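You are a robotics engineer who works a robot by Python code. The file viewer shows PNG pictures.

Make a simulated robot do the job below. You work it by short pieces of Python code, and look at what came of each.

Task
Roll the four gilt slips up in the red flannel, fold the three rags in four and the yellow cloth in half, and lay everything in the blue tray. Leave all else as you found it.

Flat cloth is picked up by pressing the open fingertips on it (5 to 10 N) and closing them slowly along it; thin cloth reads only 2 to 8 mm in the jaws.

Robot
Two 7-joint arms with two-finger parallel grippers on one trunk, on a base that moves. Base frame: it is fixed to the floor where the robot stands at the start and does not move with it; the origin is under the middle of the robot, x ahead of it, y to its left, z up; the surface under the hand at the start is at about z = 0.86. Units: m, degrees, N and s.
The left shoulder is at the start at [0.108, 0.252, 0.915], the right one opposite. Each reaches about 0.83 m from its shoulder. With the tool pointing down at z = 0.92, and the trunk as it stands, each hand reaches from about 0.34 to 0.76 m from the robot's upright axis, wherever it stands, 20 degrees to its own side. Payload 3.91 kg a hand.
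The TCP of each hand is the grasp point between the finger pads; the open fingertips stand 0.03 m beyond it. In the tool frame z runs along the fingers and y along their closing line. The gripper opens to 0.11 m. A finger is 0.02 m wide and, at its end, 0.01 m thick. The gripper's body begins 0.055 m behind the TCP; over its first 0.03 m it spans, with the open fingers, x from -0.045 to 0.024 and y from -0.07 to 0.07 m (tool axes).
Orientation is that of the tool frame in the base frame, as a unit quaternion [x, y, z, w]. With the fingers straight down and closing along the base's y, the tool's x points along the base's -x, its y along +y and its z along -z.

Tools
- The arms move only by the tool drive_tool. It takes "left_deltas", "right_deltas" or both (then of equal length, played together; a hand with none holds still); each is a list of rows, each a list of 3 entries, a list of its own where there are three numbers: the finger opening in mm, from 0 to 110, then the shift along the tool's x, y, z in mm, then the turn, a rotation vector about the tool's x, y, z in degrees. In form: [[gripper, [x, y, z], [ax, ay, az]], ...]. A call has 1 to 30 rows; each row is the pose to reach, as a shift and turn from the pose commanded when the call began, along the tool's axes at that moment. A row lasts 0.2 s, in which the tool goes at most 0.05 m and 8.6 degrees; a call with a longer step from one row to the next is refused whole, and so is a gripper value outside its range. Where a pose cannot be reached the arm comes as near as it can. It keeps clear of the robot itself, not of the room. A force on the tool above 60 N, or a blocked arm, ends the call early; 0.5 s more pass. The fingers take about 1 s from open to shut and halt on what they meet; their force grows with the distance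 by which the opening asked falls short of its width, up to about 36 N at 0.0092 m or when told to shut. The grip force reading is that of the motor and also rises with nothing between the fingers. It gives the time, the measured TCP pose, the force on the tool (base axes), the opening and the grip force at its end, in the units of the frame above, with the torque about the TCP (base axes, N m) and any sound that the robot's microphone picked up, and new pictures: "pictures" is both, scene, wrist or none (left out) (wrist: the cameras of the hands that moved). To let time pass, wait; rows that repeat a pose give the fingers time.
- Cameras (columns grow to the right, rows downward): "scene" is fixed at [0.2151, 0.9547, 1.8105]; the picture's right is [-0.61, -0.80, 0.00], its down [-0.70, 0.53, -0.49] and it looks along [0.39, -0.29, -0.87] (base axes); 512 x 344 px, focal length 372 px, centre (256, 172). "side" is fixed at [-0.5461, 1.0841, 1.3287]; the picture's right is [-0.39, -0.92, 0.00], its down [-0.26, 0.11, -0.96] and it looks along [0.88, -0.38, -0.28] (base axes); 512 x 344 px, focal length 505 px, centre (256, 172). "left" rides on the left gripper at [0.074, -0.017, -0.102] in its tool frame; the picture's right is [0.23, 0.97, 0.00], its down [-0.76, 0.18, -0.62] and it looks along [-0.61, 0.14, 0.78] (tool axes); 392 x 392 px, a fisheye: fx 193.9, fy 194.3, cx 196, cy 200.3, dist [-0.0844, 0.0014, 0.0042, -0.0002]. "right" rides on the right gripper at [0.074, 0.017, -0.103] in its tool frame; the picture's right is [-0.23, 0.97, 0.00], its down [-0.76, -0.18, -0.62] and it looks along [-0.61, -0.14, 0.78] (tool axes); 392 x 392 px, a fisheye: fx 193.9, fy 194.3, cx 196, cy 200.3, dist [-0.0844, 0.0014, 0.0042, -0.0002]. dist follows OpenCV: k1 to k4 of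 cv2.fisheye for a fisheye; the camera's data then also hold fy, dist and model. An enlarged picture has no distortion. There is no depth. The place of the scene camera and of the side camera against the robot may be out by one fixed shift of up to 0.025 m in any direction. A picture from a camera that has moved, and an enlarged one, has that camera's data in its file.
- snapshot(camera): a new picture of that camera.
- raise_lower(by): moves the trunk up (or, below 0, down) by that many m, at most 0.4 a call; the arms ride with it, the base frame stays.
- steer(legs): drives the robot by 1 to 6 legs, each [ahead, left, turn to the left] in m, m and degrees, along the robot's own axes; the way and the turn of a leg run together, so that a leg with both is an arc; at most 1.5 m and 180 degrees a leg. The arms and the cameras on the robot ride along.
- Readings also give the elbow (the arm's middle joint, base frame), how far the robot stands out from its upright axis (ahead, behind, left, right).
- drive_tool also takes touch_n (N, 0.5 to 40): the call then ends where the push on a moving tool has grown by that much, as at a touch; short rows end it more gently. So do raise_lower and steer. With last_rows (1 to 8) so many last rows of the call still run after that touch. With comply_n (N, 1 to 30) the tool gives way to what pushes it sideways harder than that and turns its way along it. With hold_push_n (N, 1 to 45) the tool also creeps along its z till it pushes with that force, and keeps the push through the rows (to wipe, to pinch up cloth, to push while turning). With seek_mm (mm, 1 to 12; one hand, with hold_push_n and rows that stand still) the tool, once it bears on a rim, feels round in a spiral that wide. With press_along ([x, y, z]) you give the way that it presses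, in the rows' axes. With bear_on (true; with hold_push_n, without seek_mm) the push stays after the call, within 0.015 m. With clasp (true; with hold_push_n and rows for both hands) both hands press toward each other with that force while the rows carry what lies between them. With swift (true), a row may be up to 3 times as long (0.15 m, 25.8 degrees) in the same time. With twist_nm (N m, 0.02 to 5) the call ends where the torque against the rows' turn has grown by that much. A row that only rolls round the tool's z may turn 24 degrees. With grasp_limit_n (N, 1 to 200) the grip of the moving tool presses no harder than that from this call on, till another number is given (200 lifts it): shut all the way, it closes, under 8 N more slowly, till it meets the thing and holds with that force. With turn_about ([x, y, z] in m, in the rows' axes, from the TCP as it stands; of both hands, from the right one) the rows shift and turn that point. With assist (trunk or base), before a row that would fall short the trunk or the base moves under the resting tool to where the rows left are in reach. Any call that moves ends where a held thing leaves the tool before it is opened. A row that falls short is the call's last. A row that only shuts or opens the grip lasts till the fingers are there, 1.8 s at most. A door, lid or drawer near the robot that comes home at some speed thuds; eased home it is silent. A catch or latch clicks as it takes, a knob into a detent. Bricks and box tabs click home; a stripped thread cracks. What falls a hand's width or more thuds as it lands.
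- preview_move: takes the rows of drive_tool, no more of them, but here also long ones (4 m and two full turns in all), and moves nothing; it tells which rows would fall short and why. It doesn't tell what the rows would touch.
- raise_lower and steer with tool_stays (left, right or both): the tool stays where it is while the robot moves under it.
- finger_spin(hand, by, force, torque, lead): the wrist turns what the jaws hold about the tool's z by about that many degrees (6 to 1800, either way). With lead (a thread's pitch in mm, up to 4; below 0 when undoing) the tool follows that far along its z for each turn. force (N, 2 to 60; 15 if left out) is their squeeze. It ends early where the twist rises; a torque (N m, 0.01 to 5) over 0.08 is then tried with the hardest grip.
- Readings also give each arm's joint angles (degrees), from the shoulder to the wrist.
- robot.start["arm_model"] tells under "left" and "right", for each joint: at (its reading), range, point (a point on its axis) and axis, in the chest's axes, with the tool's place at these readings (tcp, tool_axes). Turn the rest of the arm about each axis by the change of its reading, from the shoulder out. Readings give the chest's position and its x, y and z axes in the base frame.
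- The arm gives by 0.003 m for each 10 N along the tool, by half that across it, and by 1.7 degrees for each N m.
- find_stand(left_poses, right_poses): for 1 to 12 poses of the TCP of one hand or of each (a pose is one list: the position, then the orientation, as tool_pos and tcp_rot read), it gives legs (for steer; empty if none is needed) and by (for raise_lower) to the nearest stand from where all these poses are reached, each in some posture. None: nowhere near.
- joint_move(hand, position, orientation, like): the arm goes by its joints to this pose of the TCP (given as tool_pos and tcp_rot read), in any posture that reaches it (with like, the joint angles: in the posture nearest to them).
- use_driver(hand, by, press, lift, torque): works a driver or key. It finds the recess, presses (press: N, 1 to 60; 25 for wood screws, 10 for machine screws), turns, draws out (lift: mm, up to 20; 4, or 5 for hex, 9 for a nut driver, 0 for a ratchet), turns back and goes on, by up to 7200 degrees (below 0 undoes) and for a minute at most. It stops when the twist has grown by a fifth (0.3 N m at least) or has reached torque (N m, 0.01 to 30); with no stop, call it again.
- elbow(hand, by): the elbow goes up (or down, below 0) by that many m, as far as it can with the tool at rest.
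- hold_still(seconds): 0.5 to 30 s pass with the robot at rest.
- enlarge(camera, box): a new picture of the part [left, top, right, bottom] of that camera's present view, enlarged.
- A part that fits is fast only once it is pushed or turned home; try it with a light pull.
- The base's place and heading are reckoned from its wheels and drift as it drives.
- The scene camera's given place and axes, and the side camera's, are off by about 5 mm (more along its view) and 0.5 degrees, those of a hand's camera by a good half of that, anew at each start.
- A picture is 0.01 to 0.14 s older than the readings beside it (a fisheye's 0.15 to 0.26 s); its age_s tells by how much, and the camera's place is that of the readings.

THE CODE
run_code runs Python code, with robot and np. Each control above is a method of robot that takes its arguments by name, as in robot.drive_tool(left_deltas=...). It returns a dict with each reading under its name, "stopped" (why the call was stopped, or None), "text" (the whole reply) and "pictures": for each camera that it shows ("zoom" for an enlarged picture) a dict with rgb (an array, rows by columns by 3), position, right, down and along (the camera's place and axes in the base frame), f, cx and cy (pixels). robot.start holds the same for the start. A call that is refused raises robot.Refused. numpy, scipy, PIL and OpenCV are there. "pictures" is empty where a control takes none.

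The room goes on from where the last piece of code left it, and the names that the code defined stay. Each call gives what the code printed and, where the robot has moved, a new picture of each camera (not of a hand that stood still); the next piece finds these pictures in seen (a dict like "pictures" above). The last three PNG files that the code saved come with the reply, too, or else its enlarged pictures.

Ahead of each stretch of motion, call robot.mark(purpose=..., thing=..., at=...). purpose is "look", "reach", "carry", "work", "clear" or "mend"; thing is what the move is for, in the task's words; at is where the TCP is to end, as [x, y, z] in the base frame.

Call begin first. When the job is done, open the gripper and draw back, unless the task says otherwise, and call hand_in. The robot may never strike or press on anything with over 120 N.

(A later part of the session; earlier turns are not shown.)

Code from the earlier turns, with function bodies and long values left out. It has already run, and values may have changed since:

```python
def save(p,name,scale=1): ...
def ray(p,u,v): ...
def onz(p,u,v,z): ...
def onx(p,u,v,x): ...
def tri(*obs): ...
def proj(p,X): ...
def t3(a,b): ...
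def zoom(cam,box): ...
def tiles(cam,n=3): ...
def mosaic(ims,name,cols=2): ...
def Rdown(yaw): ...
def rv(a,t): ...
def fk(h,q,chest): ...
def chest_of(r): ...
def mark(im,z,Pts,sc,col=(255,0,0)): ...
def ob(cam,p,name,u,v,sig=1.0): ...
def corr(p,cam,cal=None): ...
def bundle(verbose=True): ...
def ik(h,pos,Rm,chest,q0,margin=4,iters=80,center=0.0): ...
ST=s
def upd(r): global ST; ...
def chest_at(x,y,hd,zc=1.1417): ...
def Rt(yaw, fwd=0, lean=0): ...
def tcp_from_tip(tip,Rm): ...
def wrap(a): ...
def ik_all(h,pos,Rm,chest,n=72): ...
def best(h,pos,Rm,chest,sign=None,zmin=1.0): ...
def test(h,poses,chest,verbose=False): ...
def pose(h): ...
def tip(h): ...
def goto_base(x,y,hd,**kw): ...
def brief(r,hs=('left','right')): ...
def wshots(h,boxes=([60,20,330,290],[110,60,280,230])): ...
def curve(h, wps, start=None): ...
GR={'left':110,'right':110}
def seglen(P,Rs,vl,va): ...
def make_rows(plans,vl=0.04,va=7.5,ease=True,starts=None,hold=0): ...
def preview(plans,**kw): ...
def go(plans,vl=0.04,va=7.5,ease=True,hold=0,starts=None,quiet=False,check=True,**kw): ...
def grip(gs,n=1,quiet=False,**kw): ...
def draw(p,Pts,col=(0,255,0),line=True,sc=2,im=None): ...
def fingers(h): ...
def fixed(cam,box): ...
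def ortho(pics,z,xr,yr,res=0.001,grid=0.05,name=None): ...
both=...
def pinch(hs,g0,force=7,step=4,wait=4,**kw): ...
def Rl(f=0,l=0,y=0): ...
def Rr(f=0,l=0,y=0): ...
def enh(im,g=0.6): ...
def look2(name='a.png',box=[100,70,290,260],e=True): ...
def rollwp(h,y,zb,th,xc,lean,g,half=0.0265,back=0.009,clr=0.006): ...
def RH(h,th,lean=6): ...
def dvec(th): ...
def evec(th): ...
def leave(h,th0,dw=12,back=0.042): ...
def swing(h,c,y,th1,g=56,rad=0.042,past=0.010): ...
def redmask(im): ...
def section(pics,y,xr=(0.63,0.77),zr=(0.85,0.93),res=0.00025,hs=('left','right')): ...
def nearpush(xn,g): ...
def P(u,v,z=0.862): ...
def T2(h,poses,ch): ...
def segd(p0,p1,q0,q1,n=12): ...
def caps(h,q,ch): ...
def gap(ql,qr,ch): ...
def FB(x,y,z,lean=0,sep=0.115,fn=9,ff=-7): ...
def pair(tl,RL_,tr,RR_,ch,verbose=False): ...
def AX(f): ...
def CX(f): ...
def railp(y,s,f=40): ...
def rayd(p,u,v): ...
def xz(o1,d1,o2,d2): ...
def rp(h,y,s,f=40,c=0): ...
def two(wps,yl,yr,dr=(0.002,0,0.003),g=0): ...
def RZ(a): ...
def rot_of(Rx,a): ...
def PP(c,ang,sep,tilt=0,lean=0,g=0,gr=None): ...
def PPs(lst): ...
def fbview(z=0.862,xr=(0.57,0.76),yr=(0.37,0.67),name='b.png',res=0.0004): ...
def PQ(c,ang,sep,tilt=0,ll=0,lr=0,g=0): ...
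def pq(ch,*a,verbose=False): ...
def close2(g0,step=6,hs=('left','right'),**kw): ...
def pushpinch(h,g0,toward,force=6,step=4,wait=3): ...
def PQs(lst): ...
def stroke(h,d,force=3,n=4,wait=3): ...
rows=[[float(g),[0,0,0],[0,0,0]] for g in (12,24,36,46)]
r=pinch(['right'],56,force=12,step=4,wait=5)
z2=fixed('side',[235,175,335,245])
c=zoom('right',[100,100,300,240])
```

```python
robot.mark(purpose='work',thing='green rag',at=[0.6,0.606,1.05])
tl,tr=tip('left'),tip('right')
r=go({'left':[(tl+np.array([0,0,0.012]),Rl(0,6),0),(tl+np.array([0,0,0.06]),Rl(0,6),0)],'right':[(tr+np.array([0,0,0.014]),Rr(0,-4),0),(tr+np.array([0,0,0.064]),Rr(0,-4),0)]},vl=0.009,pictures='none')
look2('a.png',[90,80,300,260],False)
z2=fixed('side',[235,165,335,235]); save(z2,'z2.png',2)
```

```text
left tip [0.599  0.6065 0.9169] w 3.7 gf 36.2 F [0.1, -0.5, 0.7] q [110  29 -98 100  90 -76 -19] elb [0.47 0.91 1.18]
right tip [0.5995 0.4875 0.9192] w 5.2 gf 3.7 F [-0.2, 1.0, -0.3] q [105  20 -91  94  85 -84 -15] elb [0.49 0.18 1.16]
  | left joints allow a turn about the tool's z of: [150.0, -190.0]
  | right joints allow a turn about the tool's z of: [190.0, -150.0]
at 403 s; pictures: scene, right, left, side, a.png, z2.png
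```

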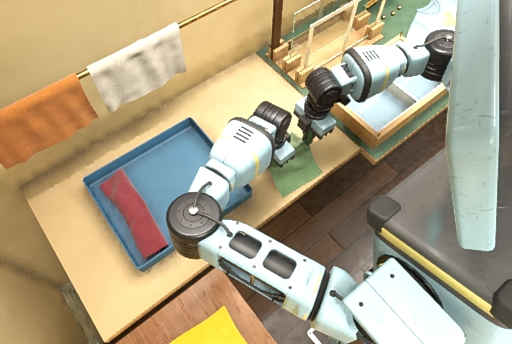

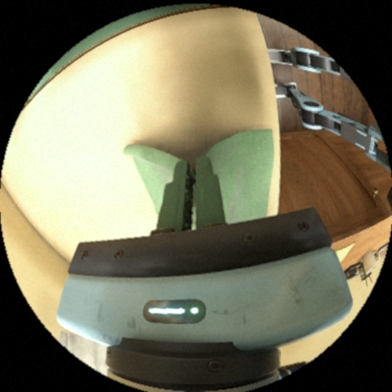

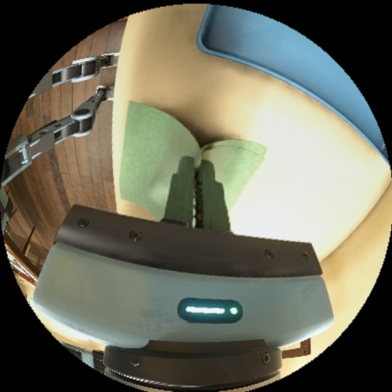

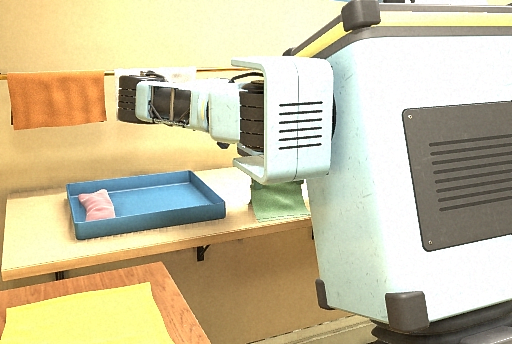

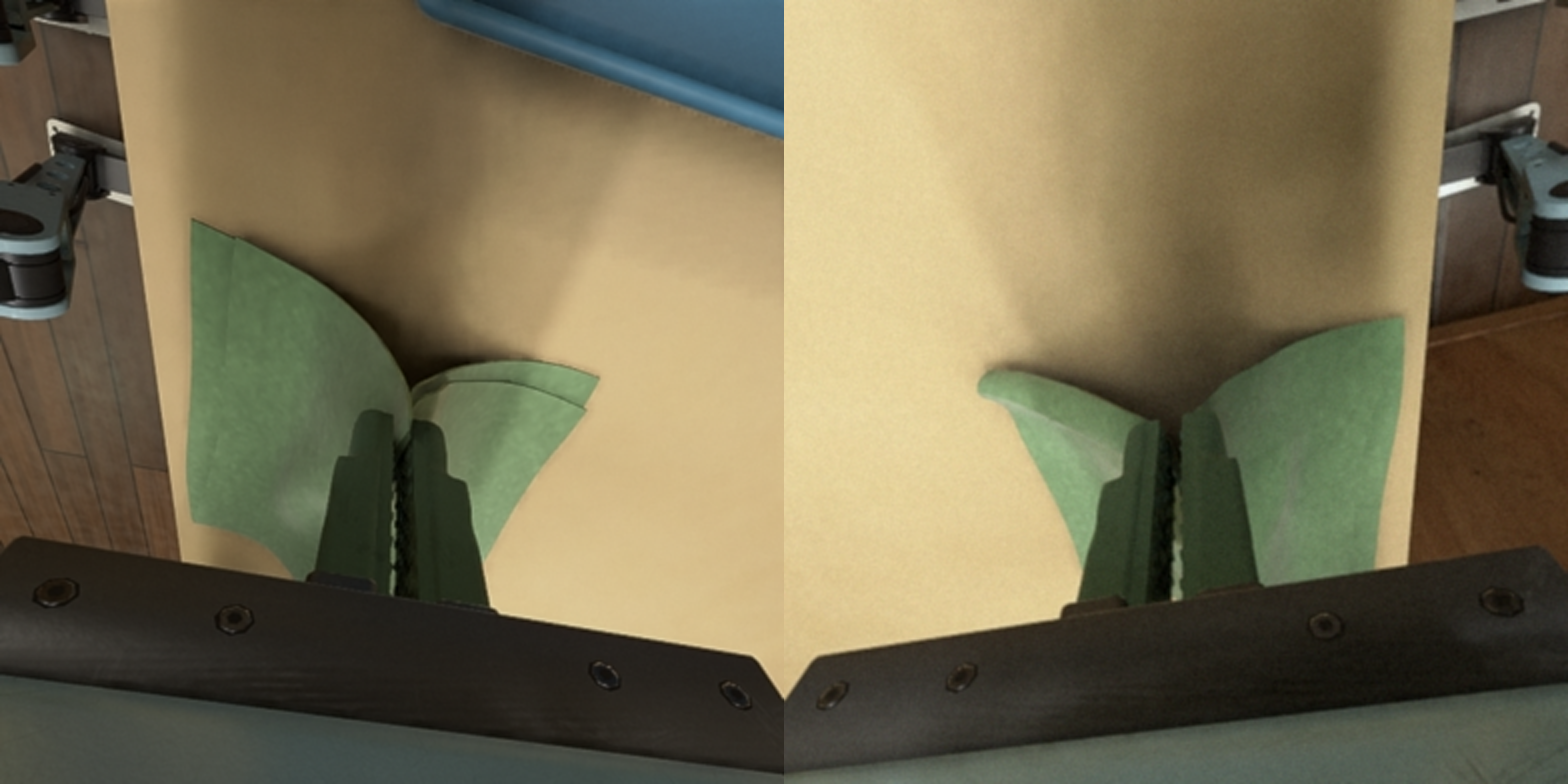

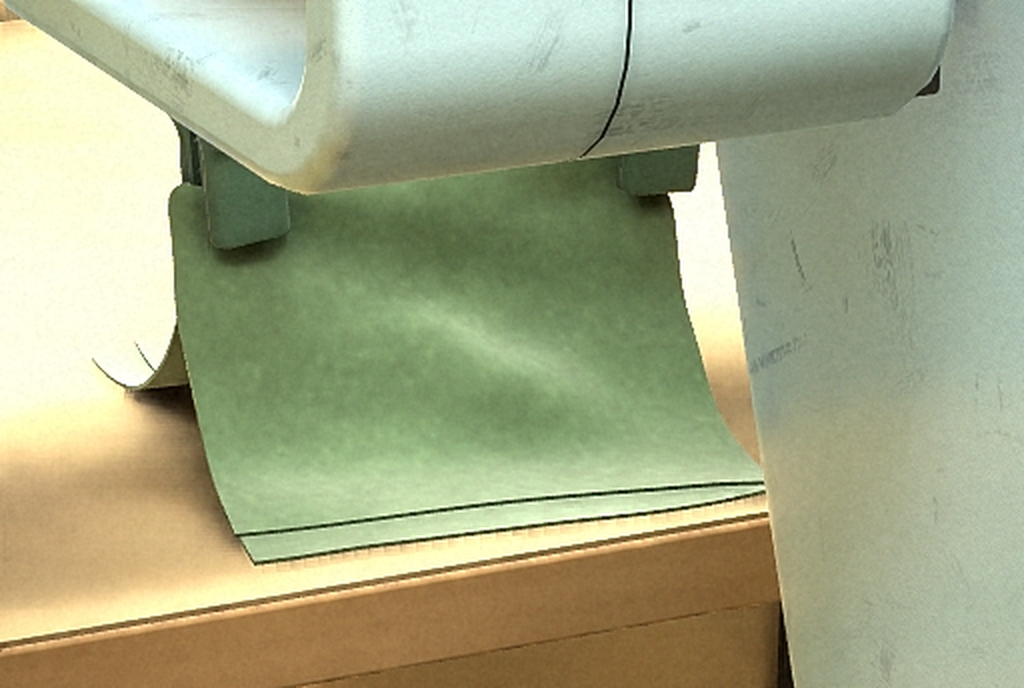

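```python
tl,tr=tip('left'),tip('right')
r=go({'left':[(tl+np.array([0.005,0,0.13]),Rl(0,6),0)],'right':[(tr+np.array([0.005,0,0.13]),Rr(0,-4),0)]},vl=0.022,pictures='none')
look2('a.png',[130,70,270,230],False)
def rep(b):
    ch=chest_at(*b,1.195)
    print(b,'\n  tray hang',pq(ch,(0.865,0.792,0.98),90,0.119,8,6,-4),'|end',pq(ch,(0.765,0.792,0.877),90,0.119,30,6,-4),
      '\n  white',pq(ch,(0.931,0.783,1.186),90,0.198,40),'|up',pq(ch,(0.84,0.783,1.30),90,0.198,36),
      '\n  (i) hang',pq(ch,(0.80,0.53,1.0),90,0.198,8),'end',pq(ch,(0.66,0.53,0.873),90,0.198,28),'pinch',pq(ch,(0.71,0.53,0.858),180,0.12,0,4,-6),
      '\n  (ii) hang',pq(ch,(0.70,0.64,1.0),180,0.198,8),'end',pq(ch,(0.70,0.50,0.873),180,0.198,25),'pinch',pq(ch,(0.70,0.55,0.858),90,0.12,0,6,-4),
      '\n  (iii) hang',pq(ch,(0.77,0.58,1.0),145,0.198,8),'end',pq(ch,(0.69,0.47,0.873),145,0.198,25),'pinch',pq(ch,(0.72,0.51,0.858),55,0.12,0,6,-4))
for b in [(0.25,0.58,20),(0.26,0.58,12),(0.24,0.56,15)]: rep(b)
```

```text
left tip [0.6037 0.6071 1.0466] w 3.7 gf 36.0 F [0.3, -1.3, 0.3] q [122  29 -92  98 102 -86 -21] elb [0.47 0.91 1.25]
right tip [0.6045 0.4876 1.0488] w 5.2 gf 4.0 F [-0.1, 1.1, -0.4] q [116  19 -84  92  96 -94 -16] elb [0.49 0.19 1.22]
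  | left joints allow a turn about the tool's z of: [150.0, -220.0]
  | right joints allow a turn about the tool's z of: [190.0, -150.0]
(0.25, 0.58, 20) 
  tray hang L26 R35 g47 |end L43 R35 g47 
  white L33 R30 g88 |up L29 R16 g88 
  (i) hang L9 R27 g88 end L26 R-- pinch L6 R38 g42 
  (ii) hang L21 R39 g80 end L-14 R36 g49 pinch L18 R18 g48 
  (iii) hang L18 R38 g88 end L-3 R19 g88 pinch L0 R12 g48
(0.26, 0.58, 12) 
  tray hang L40 R22 g47 |end L33 R27 g47 
  white L41 R29 g88 |up L26 R19 g88 
  (i) hang L23 R33 g88 end L25 R-3 g88 pinch L16 R40 g39 
  (ii) hang L29 R41 g77 end L-5 R42 g51 pinch L29 R24 g48 
  (iii) hang L27 R38 g88 end L3 R23 g88 pinch L14 R17 g48
(0.24, 0.56, 15) 
  tray hang L36 R20 g47 |end L41 R28 g47 
  white L42 R28 g88 |up L28 R19 g88 
  (i) hang L19 R34 g88 end L29 R0 g88 pinch L15 R39 g39 
  (ii) hang L28 R40 g75 end L-5 R44 g53 pinch L27 R27 g48 
  (iii) hang L26 R38 g88 end L3 R24 g88 pinch L10 R20 g48
at 406 s; pictures: scene, right, left, side, a.png
```

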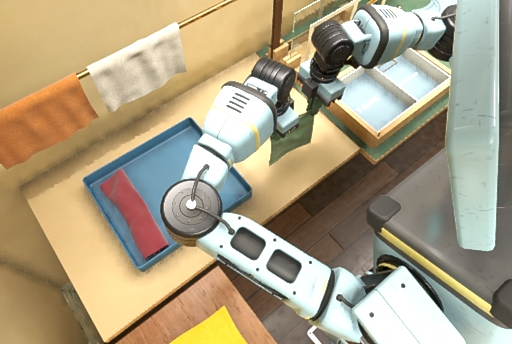

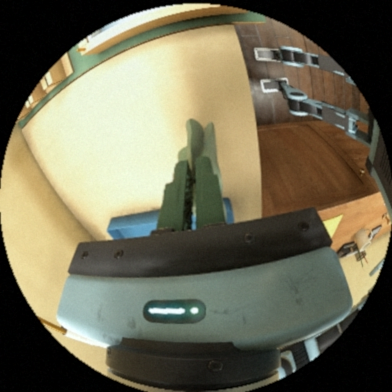

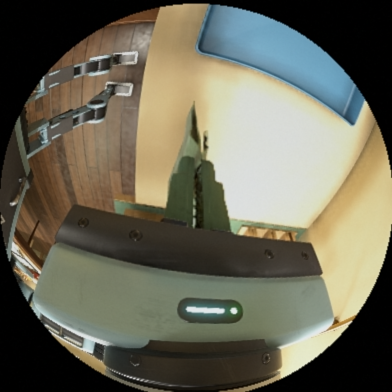

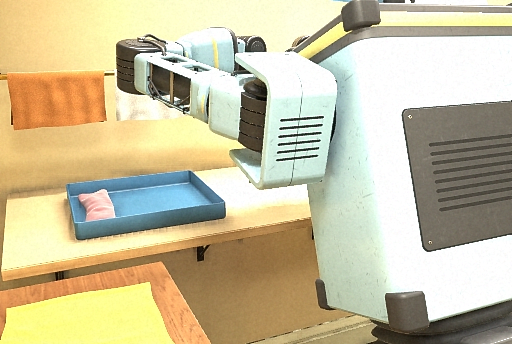

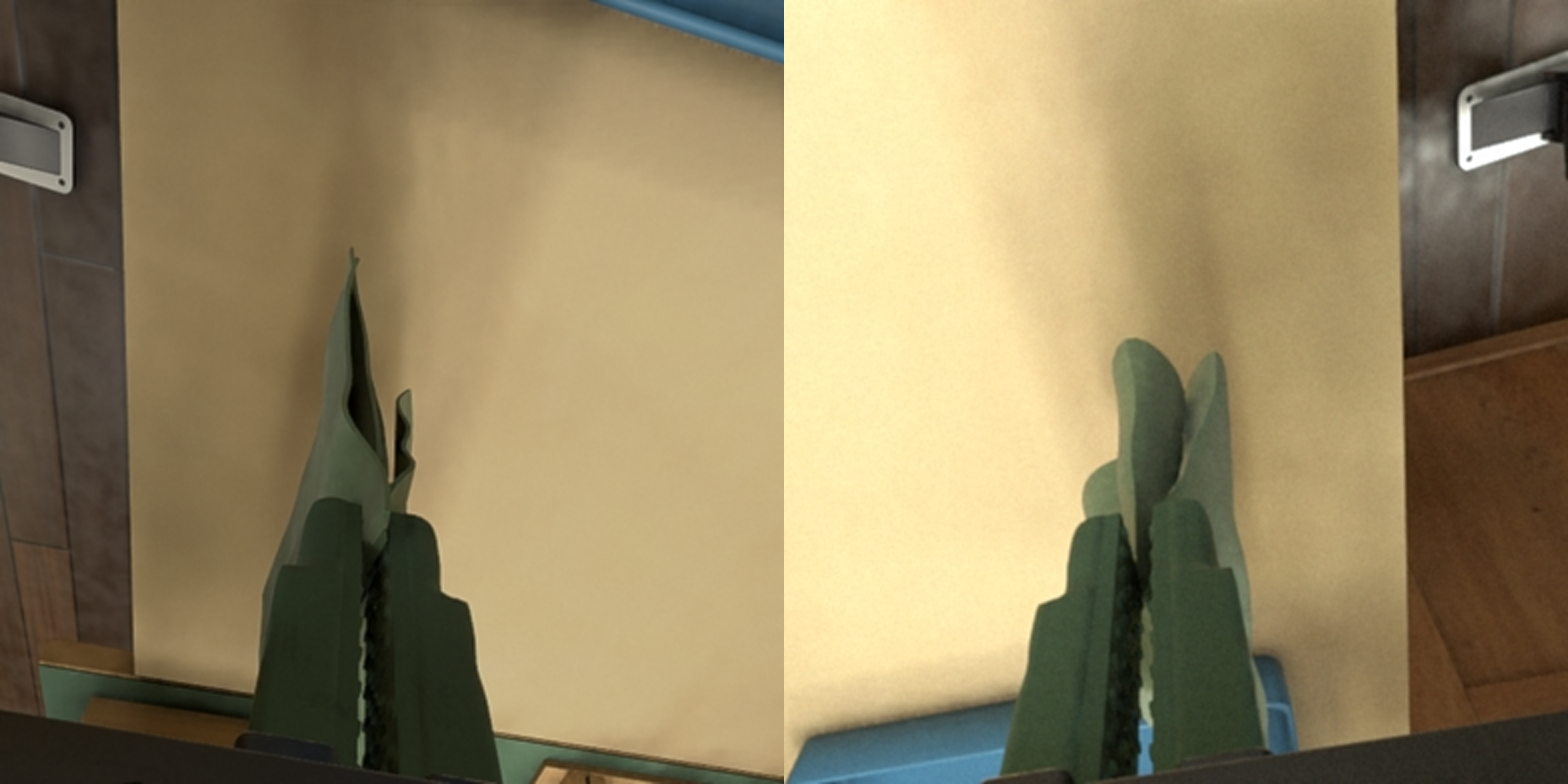

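```python
robot.mark(purpose='carry',thing='green rag',at=[0.75,0.86,0.90])
r=goto_base(0.245,0.565,15)
print(ST['robot x, y, heading'],tip('left'),tip('right'))
sep=np.linalg.norm((tip('left')-tip('right'))[:2]); print(sep)
DR=np.array([0.0005,0,0.002])
plan=PQs([((0.80,0.77,1.04),96,sep,4,6,-4),((0.858,0.795,1.0),90,sep,8,6,-4)])
r=go(plan,vl=0.022,va=5,pictures='none')
pl=list(robot.snapshot(camera='left')['pictures'].values())[0]
pr=list(robot.snapshot(camera='right')['pictures'].values())[0]
ortho([pr],0.905,(0.55,0.92),(0.66,0.90),0.0005,0.01,'o.png')
z2=fixed('side',[110,120,240,225]); save(z2,'z2.png',2)
```

```text
[0.246, 0.5612, 15.3] [0.689  0.7728 1.0465] [0.7207 0.6578 1.0492]
0.11928025155522579
left tip [0.8584 0.8549 0.9994] w 3.7 gf 36.1 F [0.4, -1.2, 0.8] q [113  14 -91  50  95 -82 -70] elb [0.53 0.96 1.21]
right tip [0.8584 0.7357 1.0023] w 5.2 gf 4.2 F [-0.2, 1.3, 0.0] q [112  -2 -87  48  84 -86 -26] elb [0.67 0.46 1.2 ]
  | left joints allow a turn about the tool's z of: [100.0, -240.0]
  | right joints allow a turn about the tool's z of: [200.0, -140.0]
at 414 s; pictures: scene, right, left, side, o.png, z2.png
```

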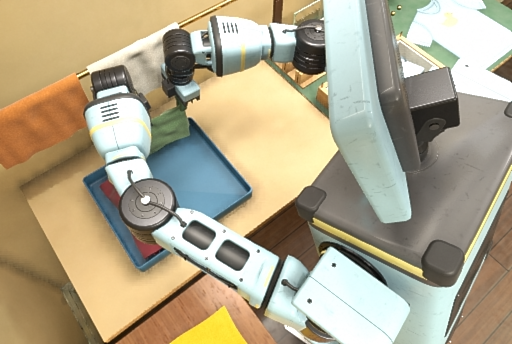

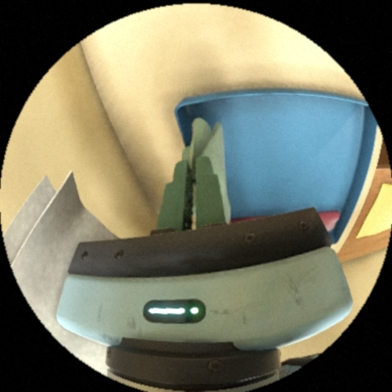

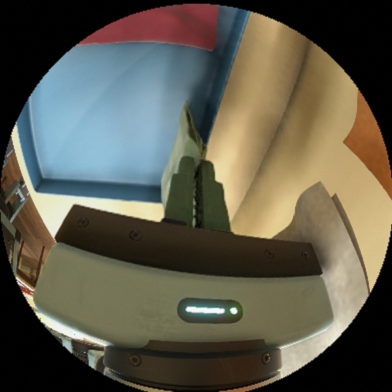

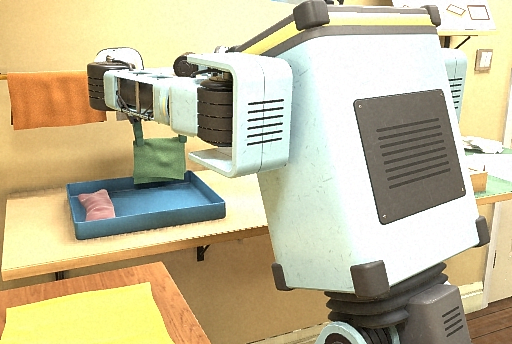

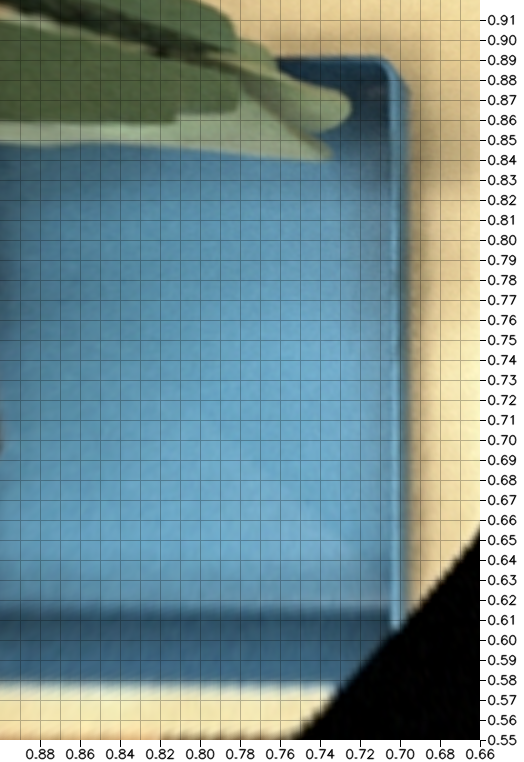

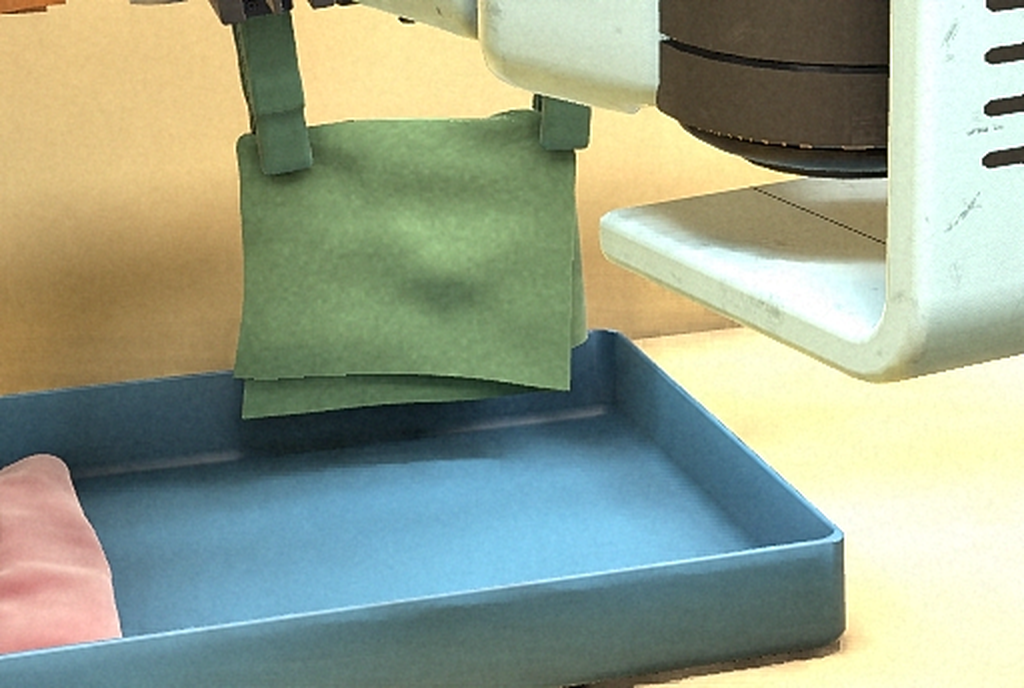

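```python
print(onx(z2,243/2,418/2,0.855),onx(z2,570/2,389/2,0.85),onx(z2,586/2,343/2,0.868))
yc=0.7895
plan=PQs([((0.861,yc,0.978),90,sep,10,6,-4),((0.851,yc,0.958),90,sep,14,6,-4),((0.824,yc,0.932),90,sep,21,6,-4),((0.79,yc,0.90),90,sep,29,6,-4),((0.767,yc,0.877),90,sep,33,6,-4)])
r=go(plan,vl=0.011,va=5,pictures='none')
z2=fixed('side',[110,140,240,230]); save(z2,'z2.png',2)
look2('a.png',[70,70,320,260],False)
```

```text
[0.855  0.8799 0.8889] [0.85   0.7359 0.8862] [0.868  0.7229 0.9013]
left tip [0.7675 0.8488 0.8775] w 3.7 gf 35.7 F [1.1, -1.4, 1.8] q [ 102   41 -101  103   53  -51  -30] elb [0.43 1.08 1.15]
right tip [0.7682 0.7291 0.8787] w 5.2 gf 3.8 F [-0.2, 1.6, 1.1] q [ 107    4 -107   90   52  -78   19] elb [0.68 0.42 1.16]
  | left joints allow a turn about the tool's z of: [180.0, -280.0]
  | right joints allow a turn about the tool's z of: [210.0, -200.0]
at 418 s; pictures: scene, right, left, side, z2.png, a.png
```

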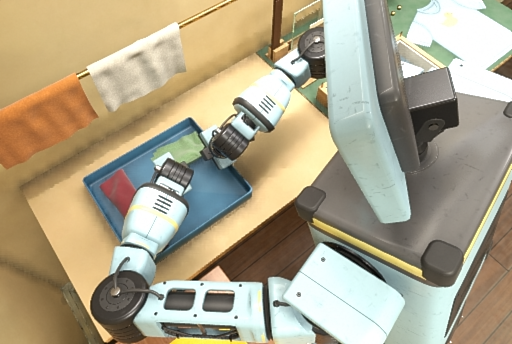

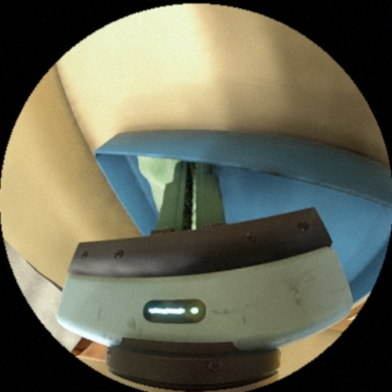

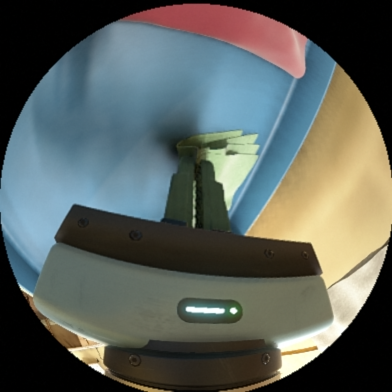

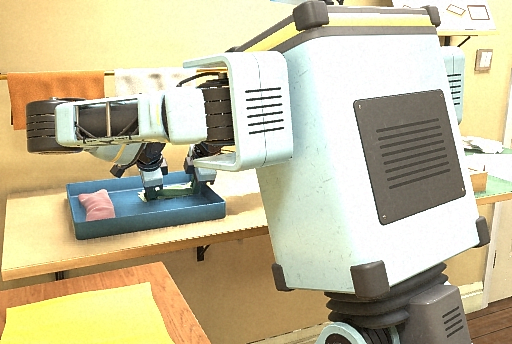

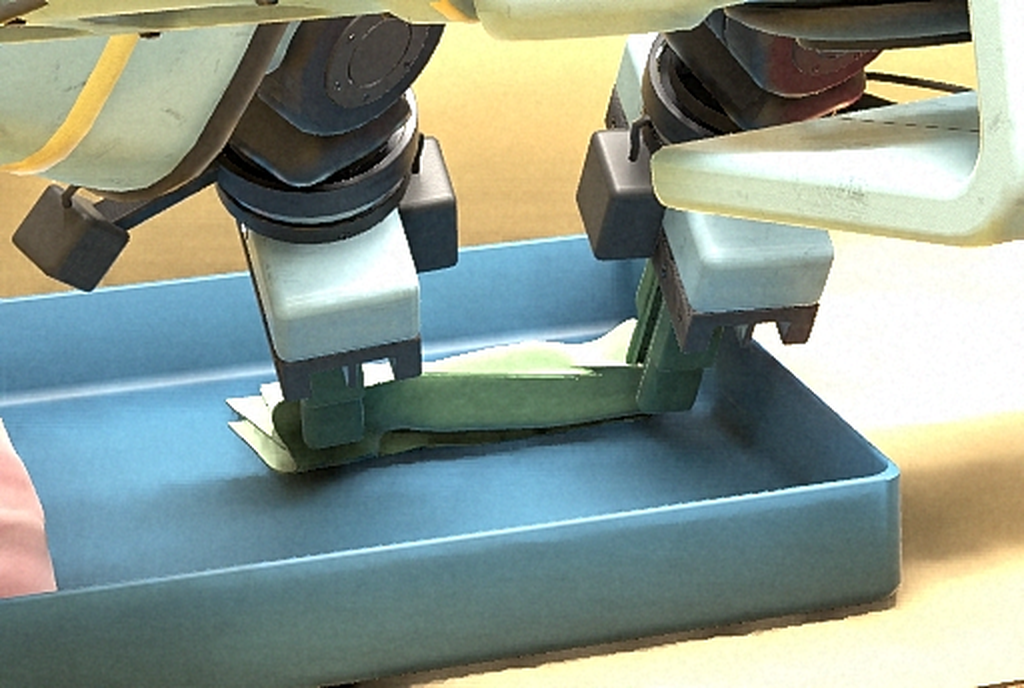

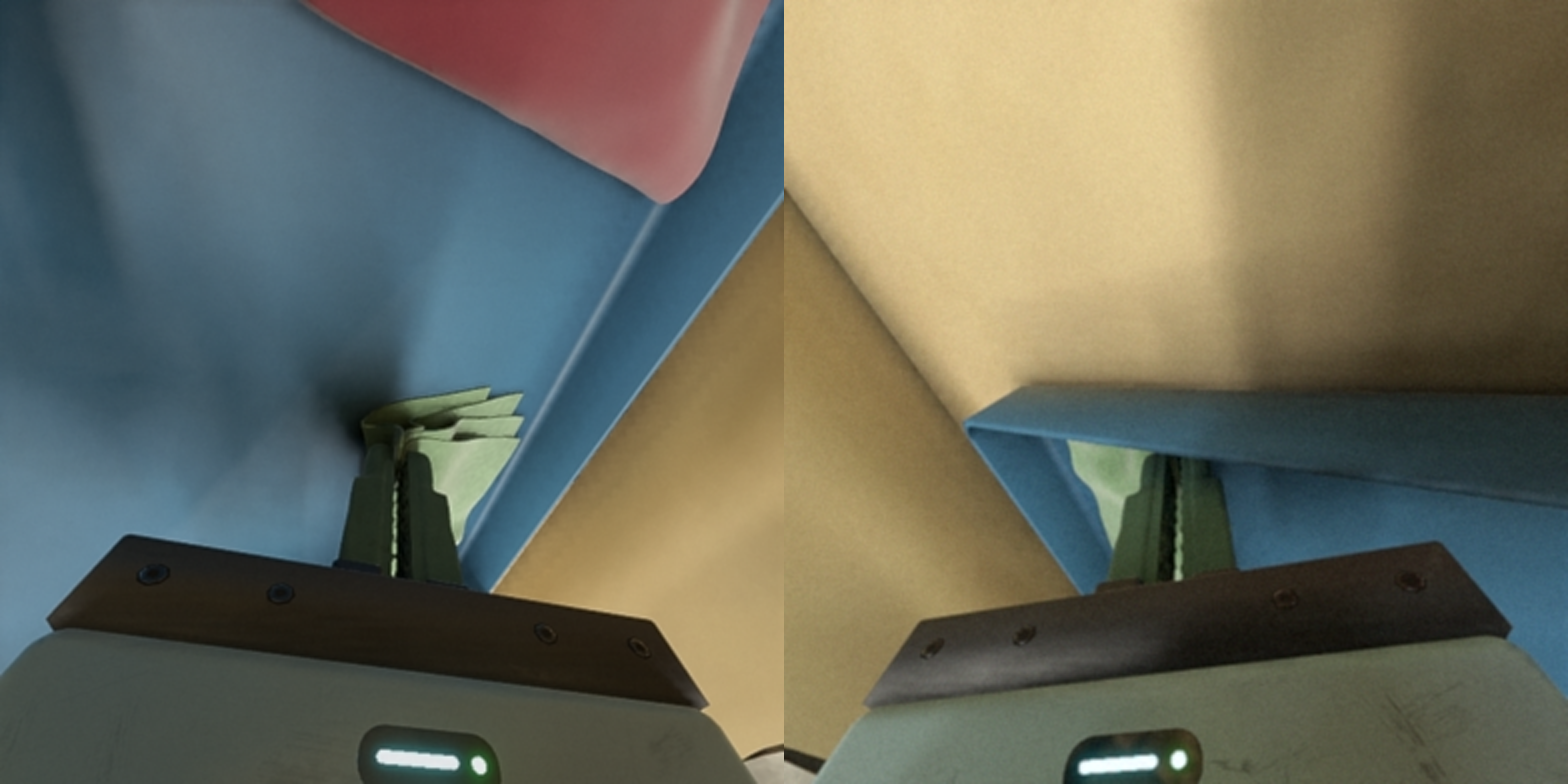

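```python
plan=PQs([((0.758,yc,0.879),90,sep,35,6,-4),((0.745,yc,0.878),90,sep,37,6,-4)])
r=go(plan,vl=0.006,va=5,pictures='none',quiet=True)
both(0.864,(0.70,0.90),'b.png',0.0004,(0.78,0.92),(0.69,0.83))
look2('a.png',[120,90,300,240],False)
```

```text
at 419 s; pictures: scene, right, left, side, b.png, a.png
```

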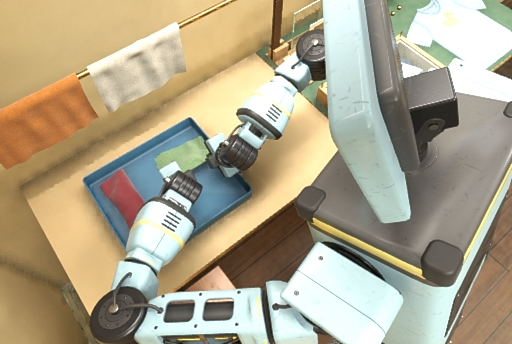

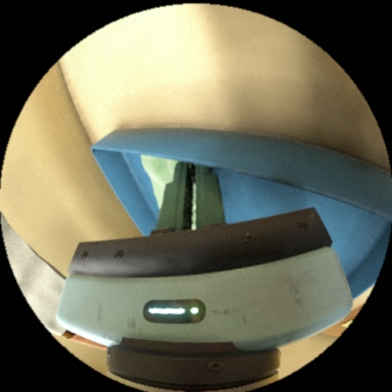

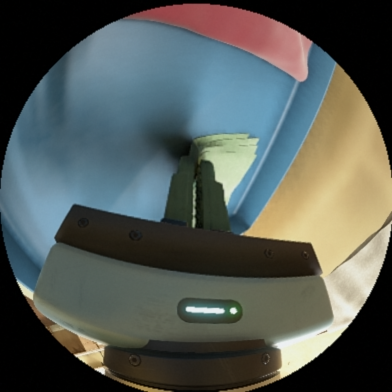

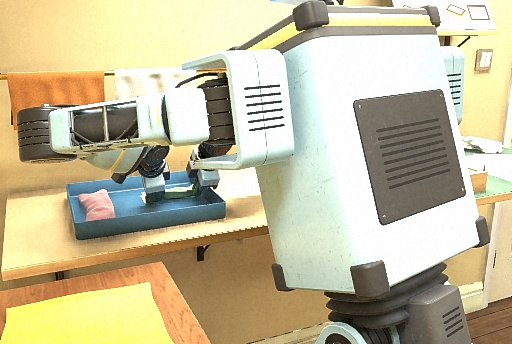

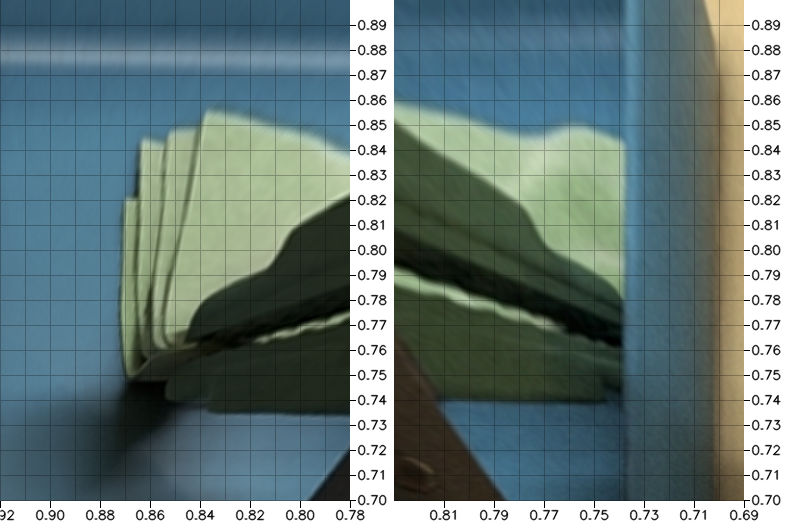

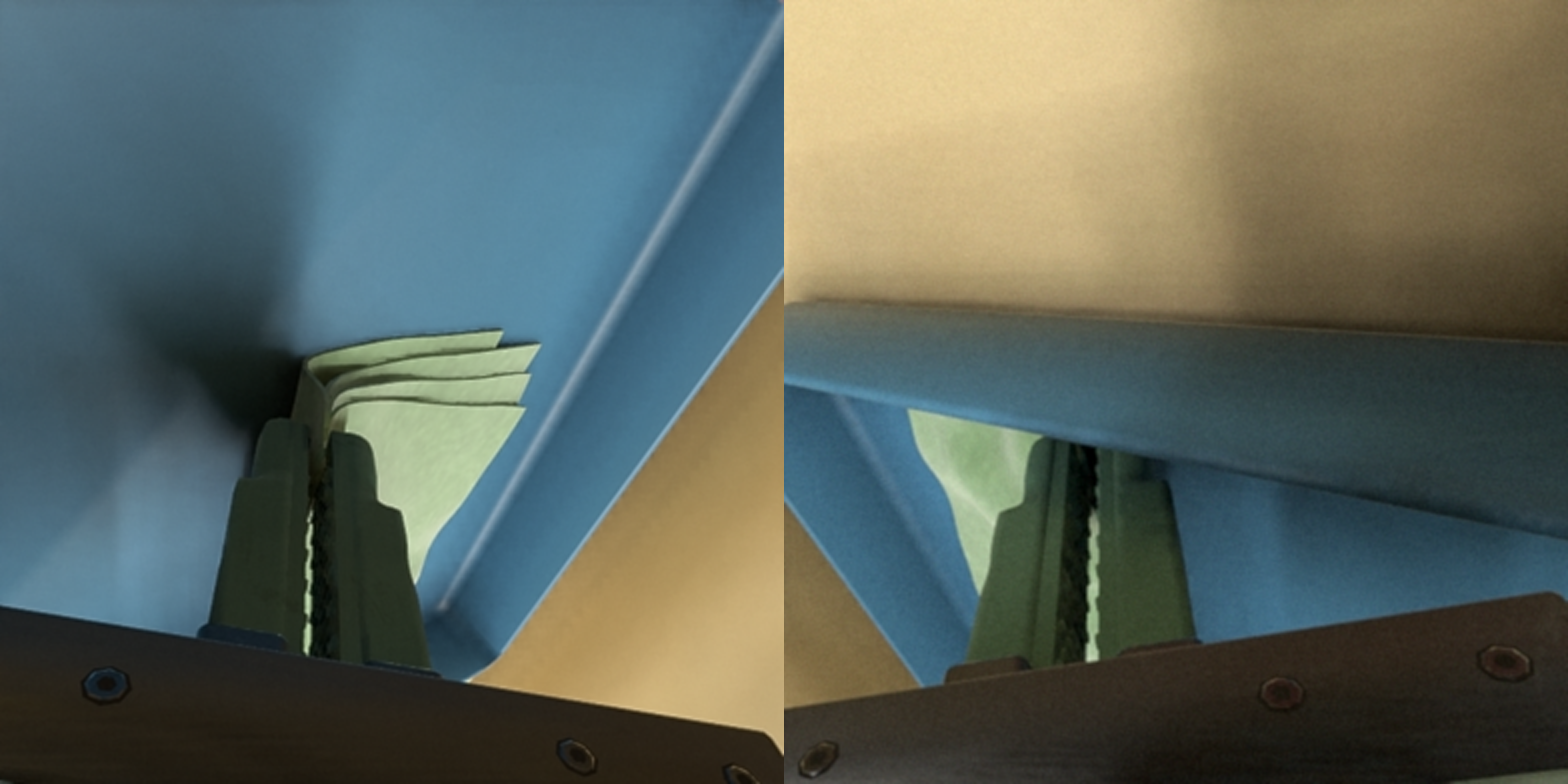

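```python
robot.mark(purpose='clear',thing='green rag',at=[0.74,0.86,1.02])
a37=-AX(37)
c0=np.array([0.745,yc,0.878])
plan=PQs([(c0+np.array([0.002,0,0.0015]),90,sep,37,6,-4,14),(c0+a37*0.006+np.array([0.003,0,0.002]),90,sep,37,6,-4,24),(c0+a37*0.035+np.array([0.001,0,0.0]),90,sep,37,6,-4,26),(c0+np.array([-0.02,0,0.065]),90,0.13,28,5,-4,30),((0.76,0.785,1.0),90,0.17,15,2,-2,40)])
r=go(plan,vl=0.012,va=5,pictures='none')
both(0.866,(0.69,0.90),'b.png',0.0004,(0.70,0.92),(0.69,0.91))
z2=fixed('side',[110,150,230,230]); save(z2,'z2.png',2)
```

```text
left tip [0.7586 0.8697 1.0006] w 40.7 gf 0.1 F [0.3, -0.1, 1.0] q [118  37 -96  95  86 -75 -46] elb [0.45 1.06 1.22]
right tip [0.759  0.7001 1.0029] w 41.1 gf 0.1 F [-0.2, 0.4, 0.4] q [115  11 -91  89  78 -89   3] elb [0.69 0.38 1.21]
  | left joints allow a turn about the tool's z of: [120.0, -220.0]
  | right joints allow a turn about the tool's z of: [180.0, -170.0]
at 423 s; pictures: scene, right, left, side, b.png, z2.png
```

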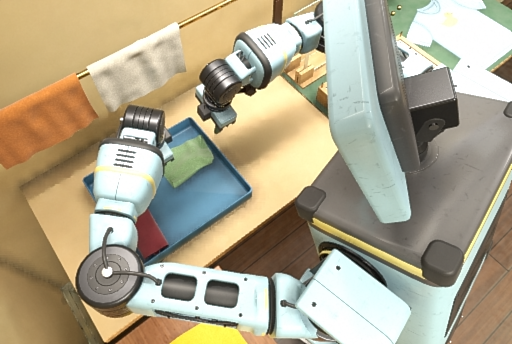

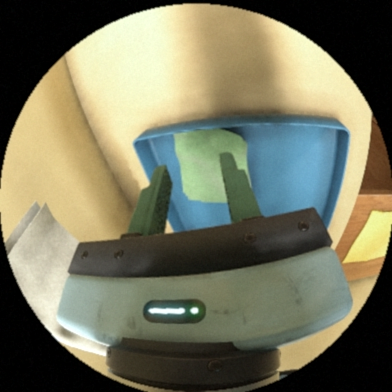

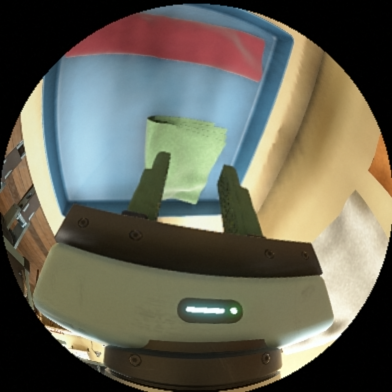

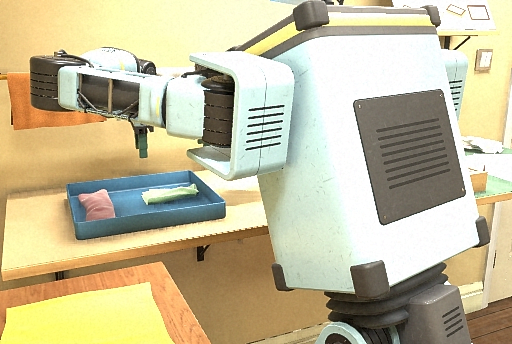

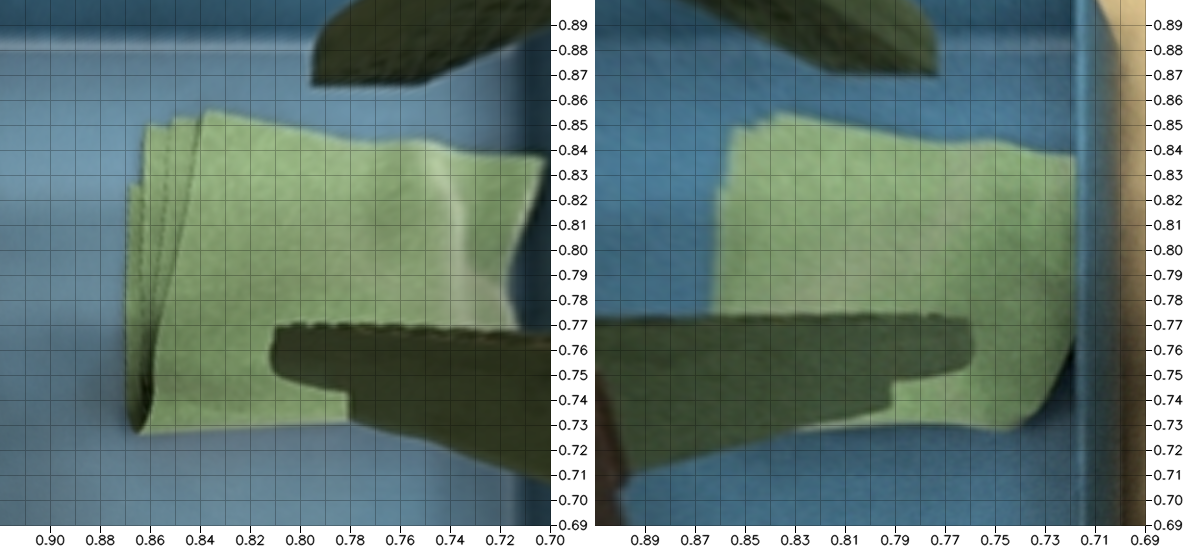

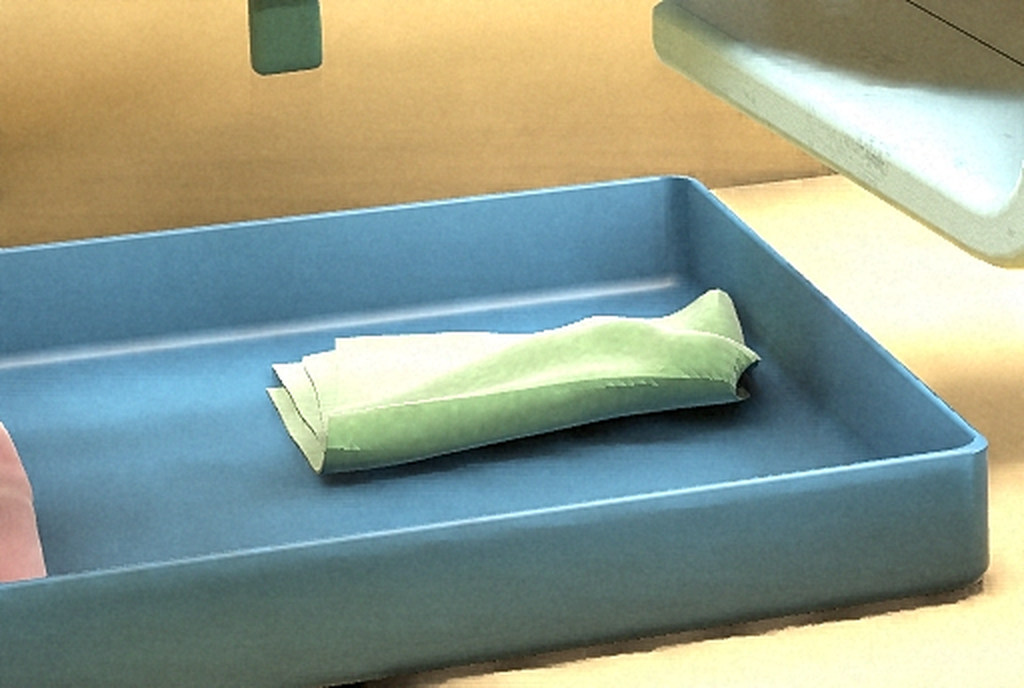

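```python
zs=fixed('side',[0,230,230,344]); save(zs,'z2.png',2)
zr=zoom('right',[300,150,392,290]); save(zr,'r.png',2)
zl=zoom('left',[0,60,120,300]); save(zl,'l.png',2)
```

```text
at 423 s; pictures: z2.png, r.png, l.png
```

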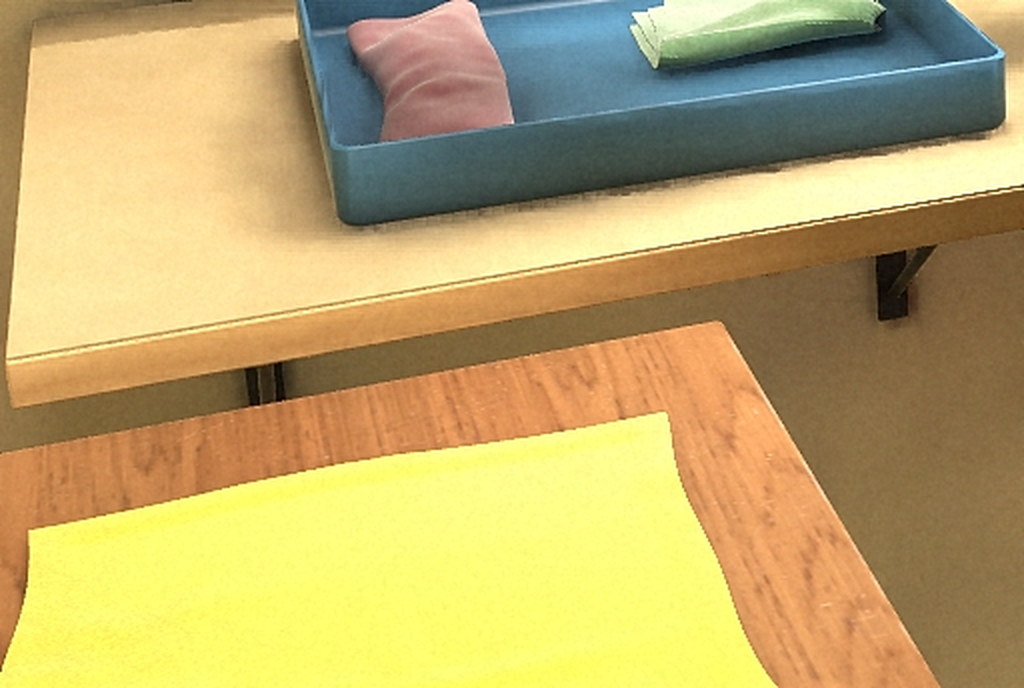

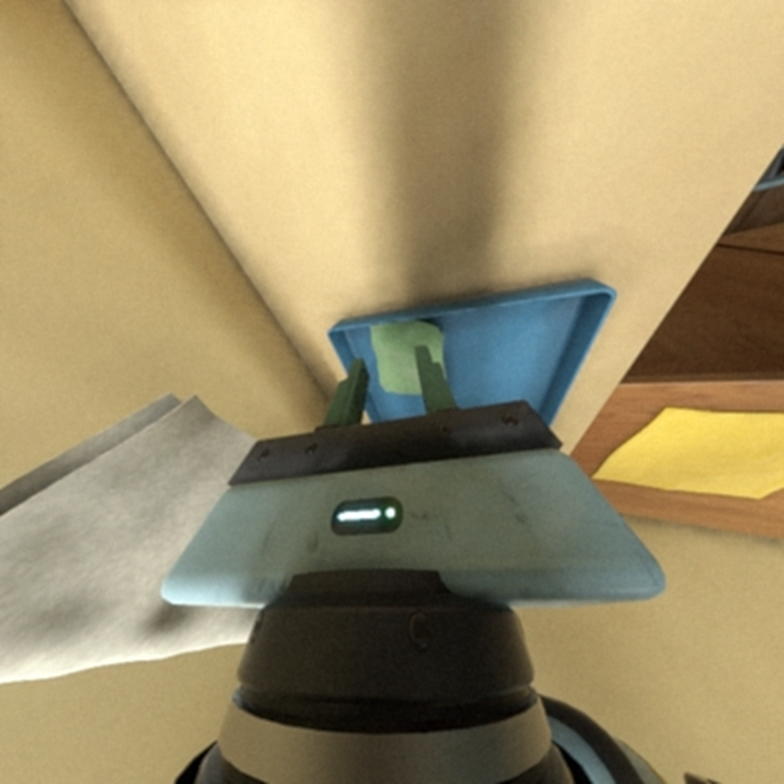

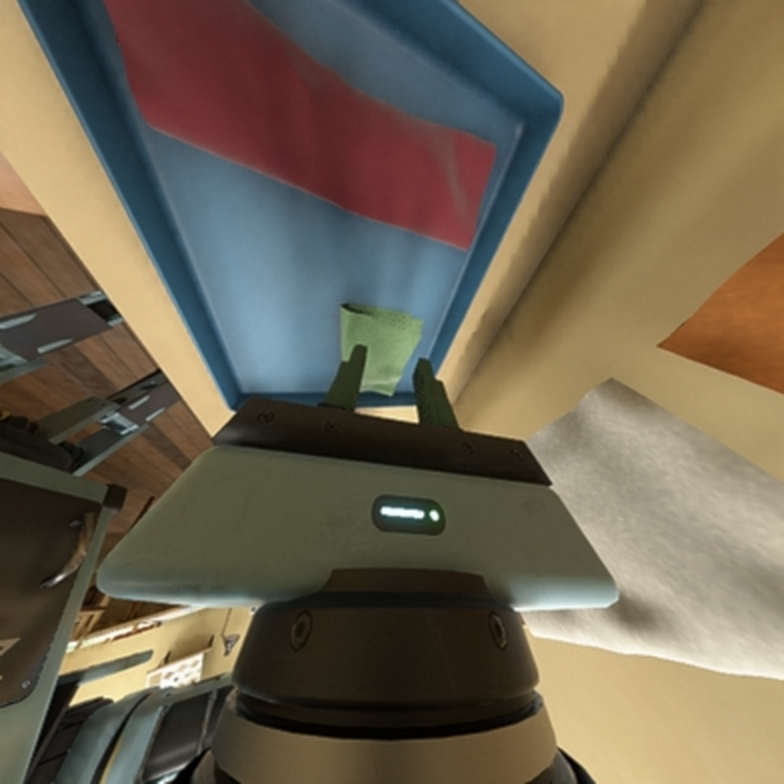

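```python
for uv in [(665,408),(591,479),(758,497),(783,410)]: print(onz(zr,uv[0]/2,uv[1]/2,0.824).round(3))
for uv in [(666,412),(29,529),(778,686),(1,670)]: print(onz(zs,uv[0]/2,uv[1]/2,0.822).round(3))
print(onz(zs,722/2,321/2,0.82),onz(zs,940/2,686/2,0.82))
```

```text
[0.394 0.931 0.824]
[0.396 1.19  0.824]
[0.144 1.181 0.824]
[0.281 0.93  0.824]
[0.394 0.935 0.822]
[0.398 1.198 0.822]
[0.173 0.94  0.822]
[0.295 1.203 0.822]
[0.479 0.89  0.82 ] [0.1522 0.8846 0.82  ]
at 423 s; pictures: none, as the robot has not moved
```

```python
zr=zoom('right',[5,185,85,275]); save(zr,'r.png',2)
zl=zoom('left',[325,165,392,260]); save(zl,'l.png',2)
zs=fixed('scene',[80,15,200,120]); save(zs,'z1.png',2)
```

```text
at 423 s; pictures: r.png, l.png, z1.png
```

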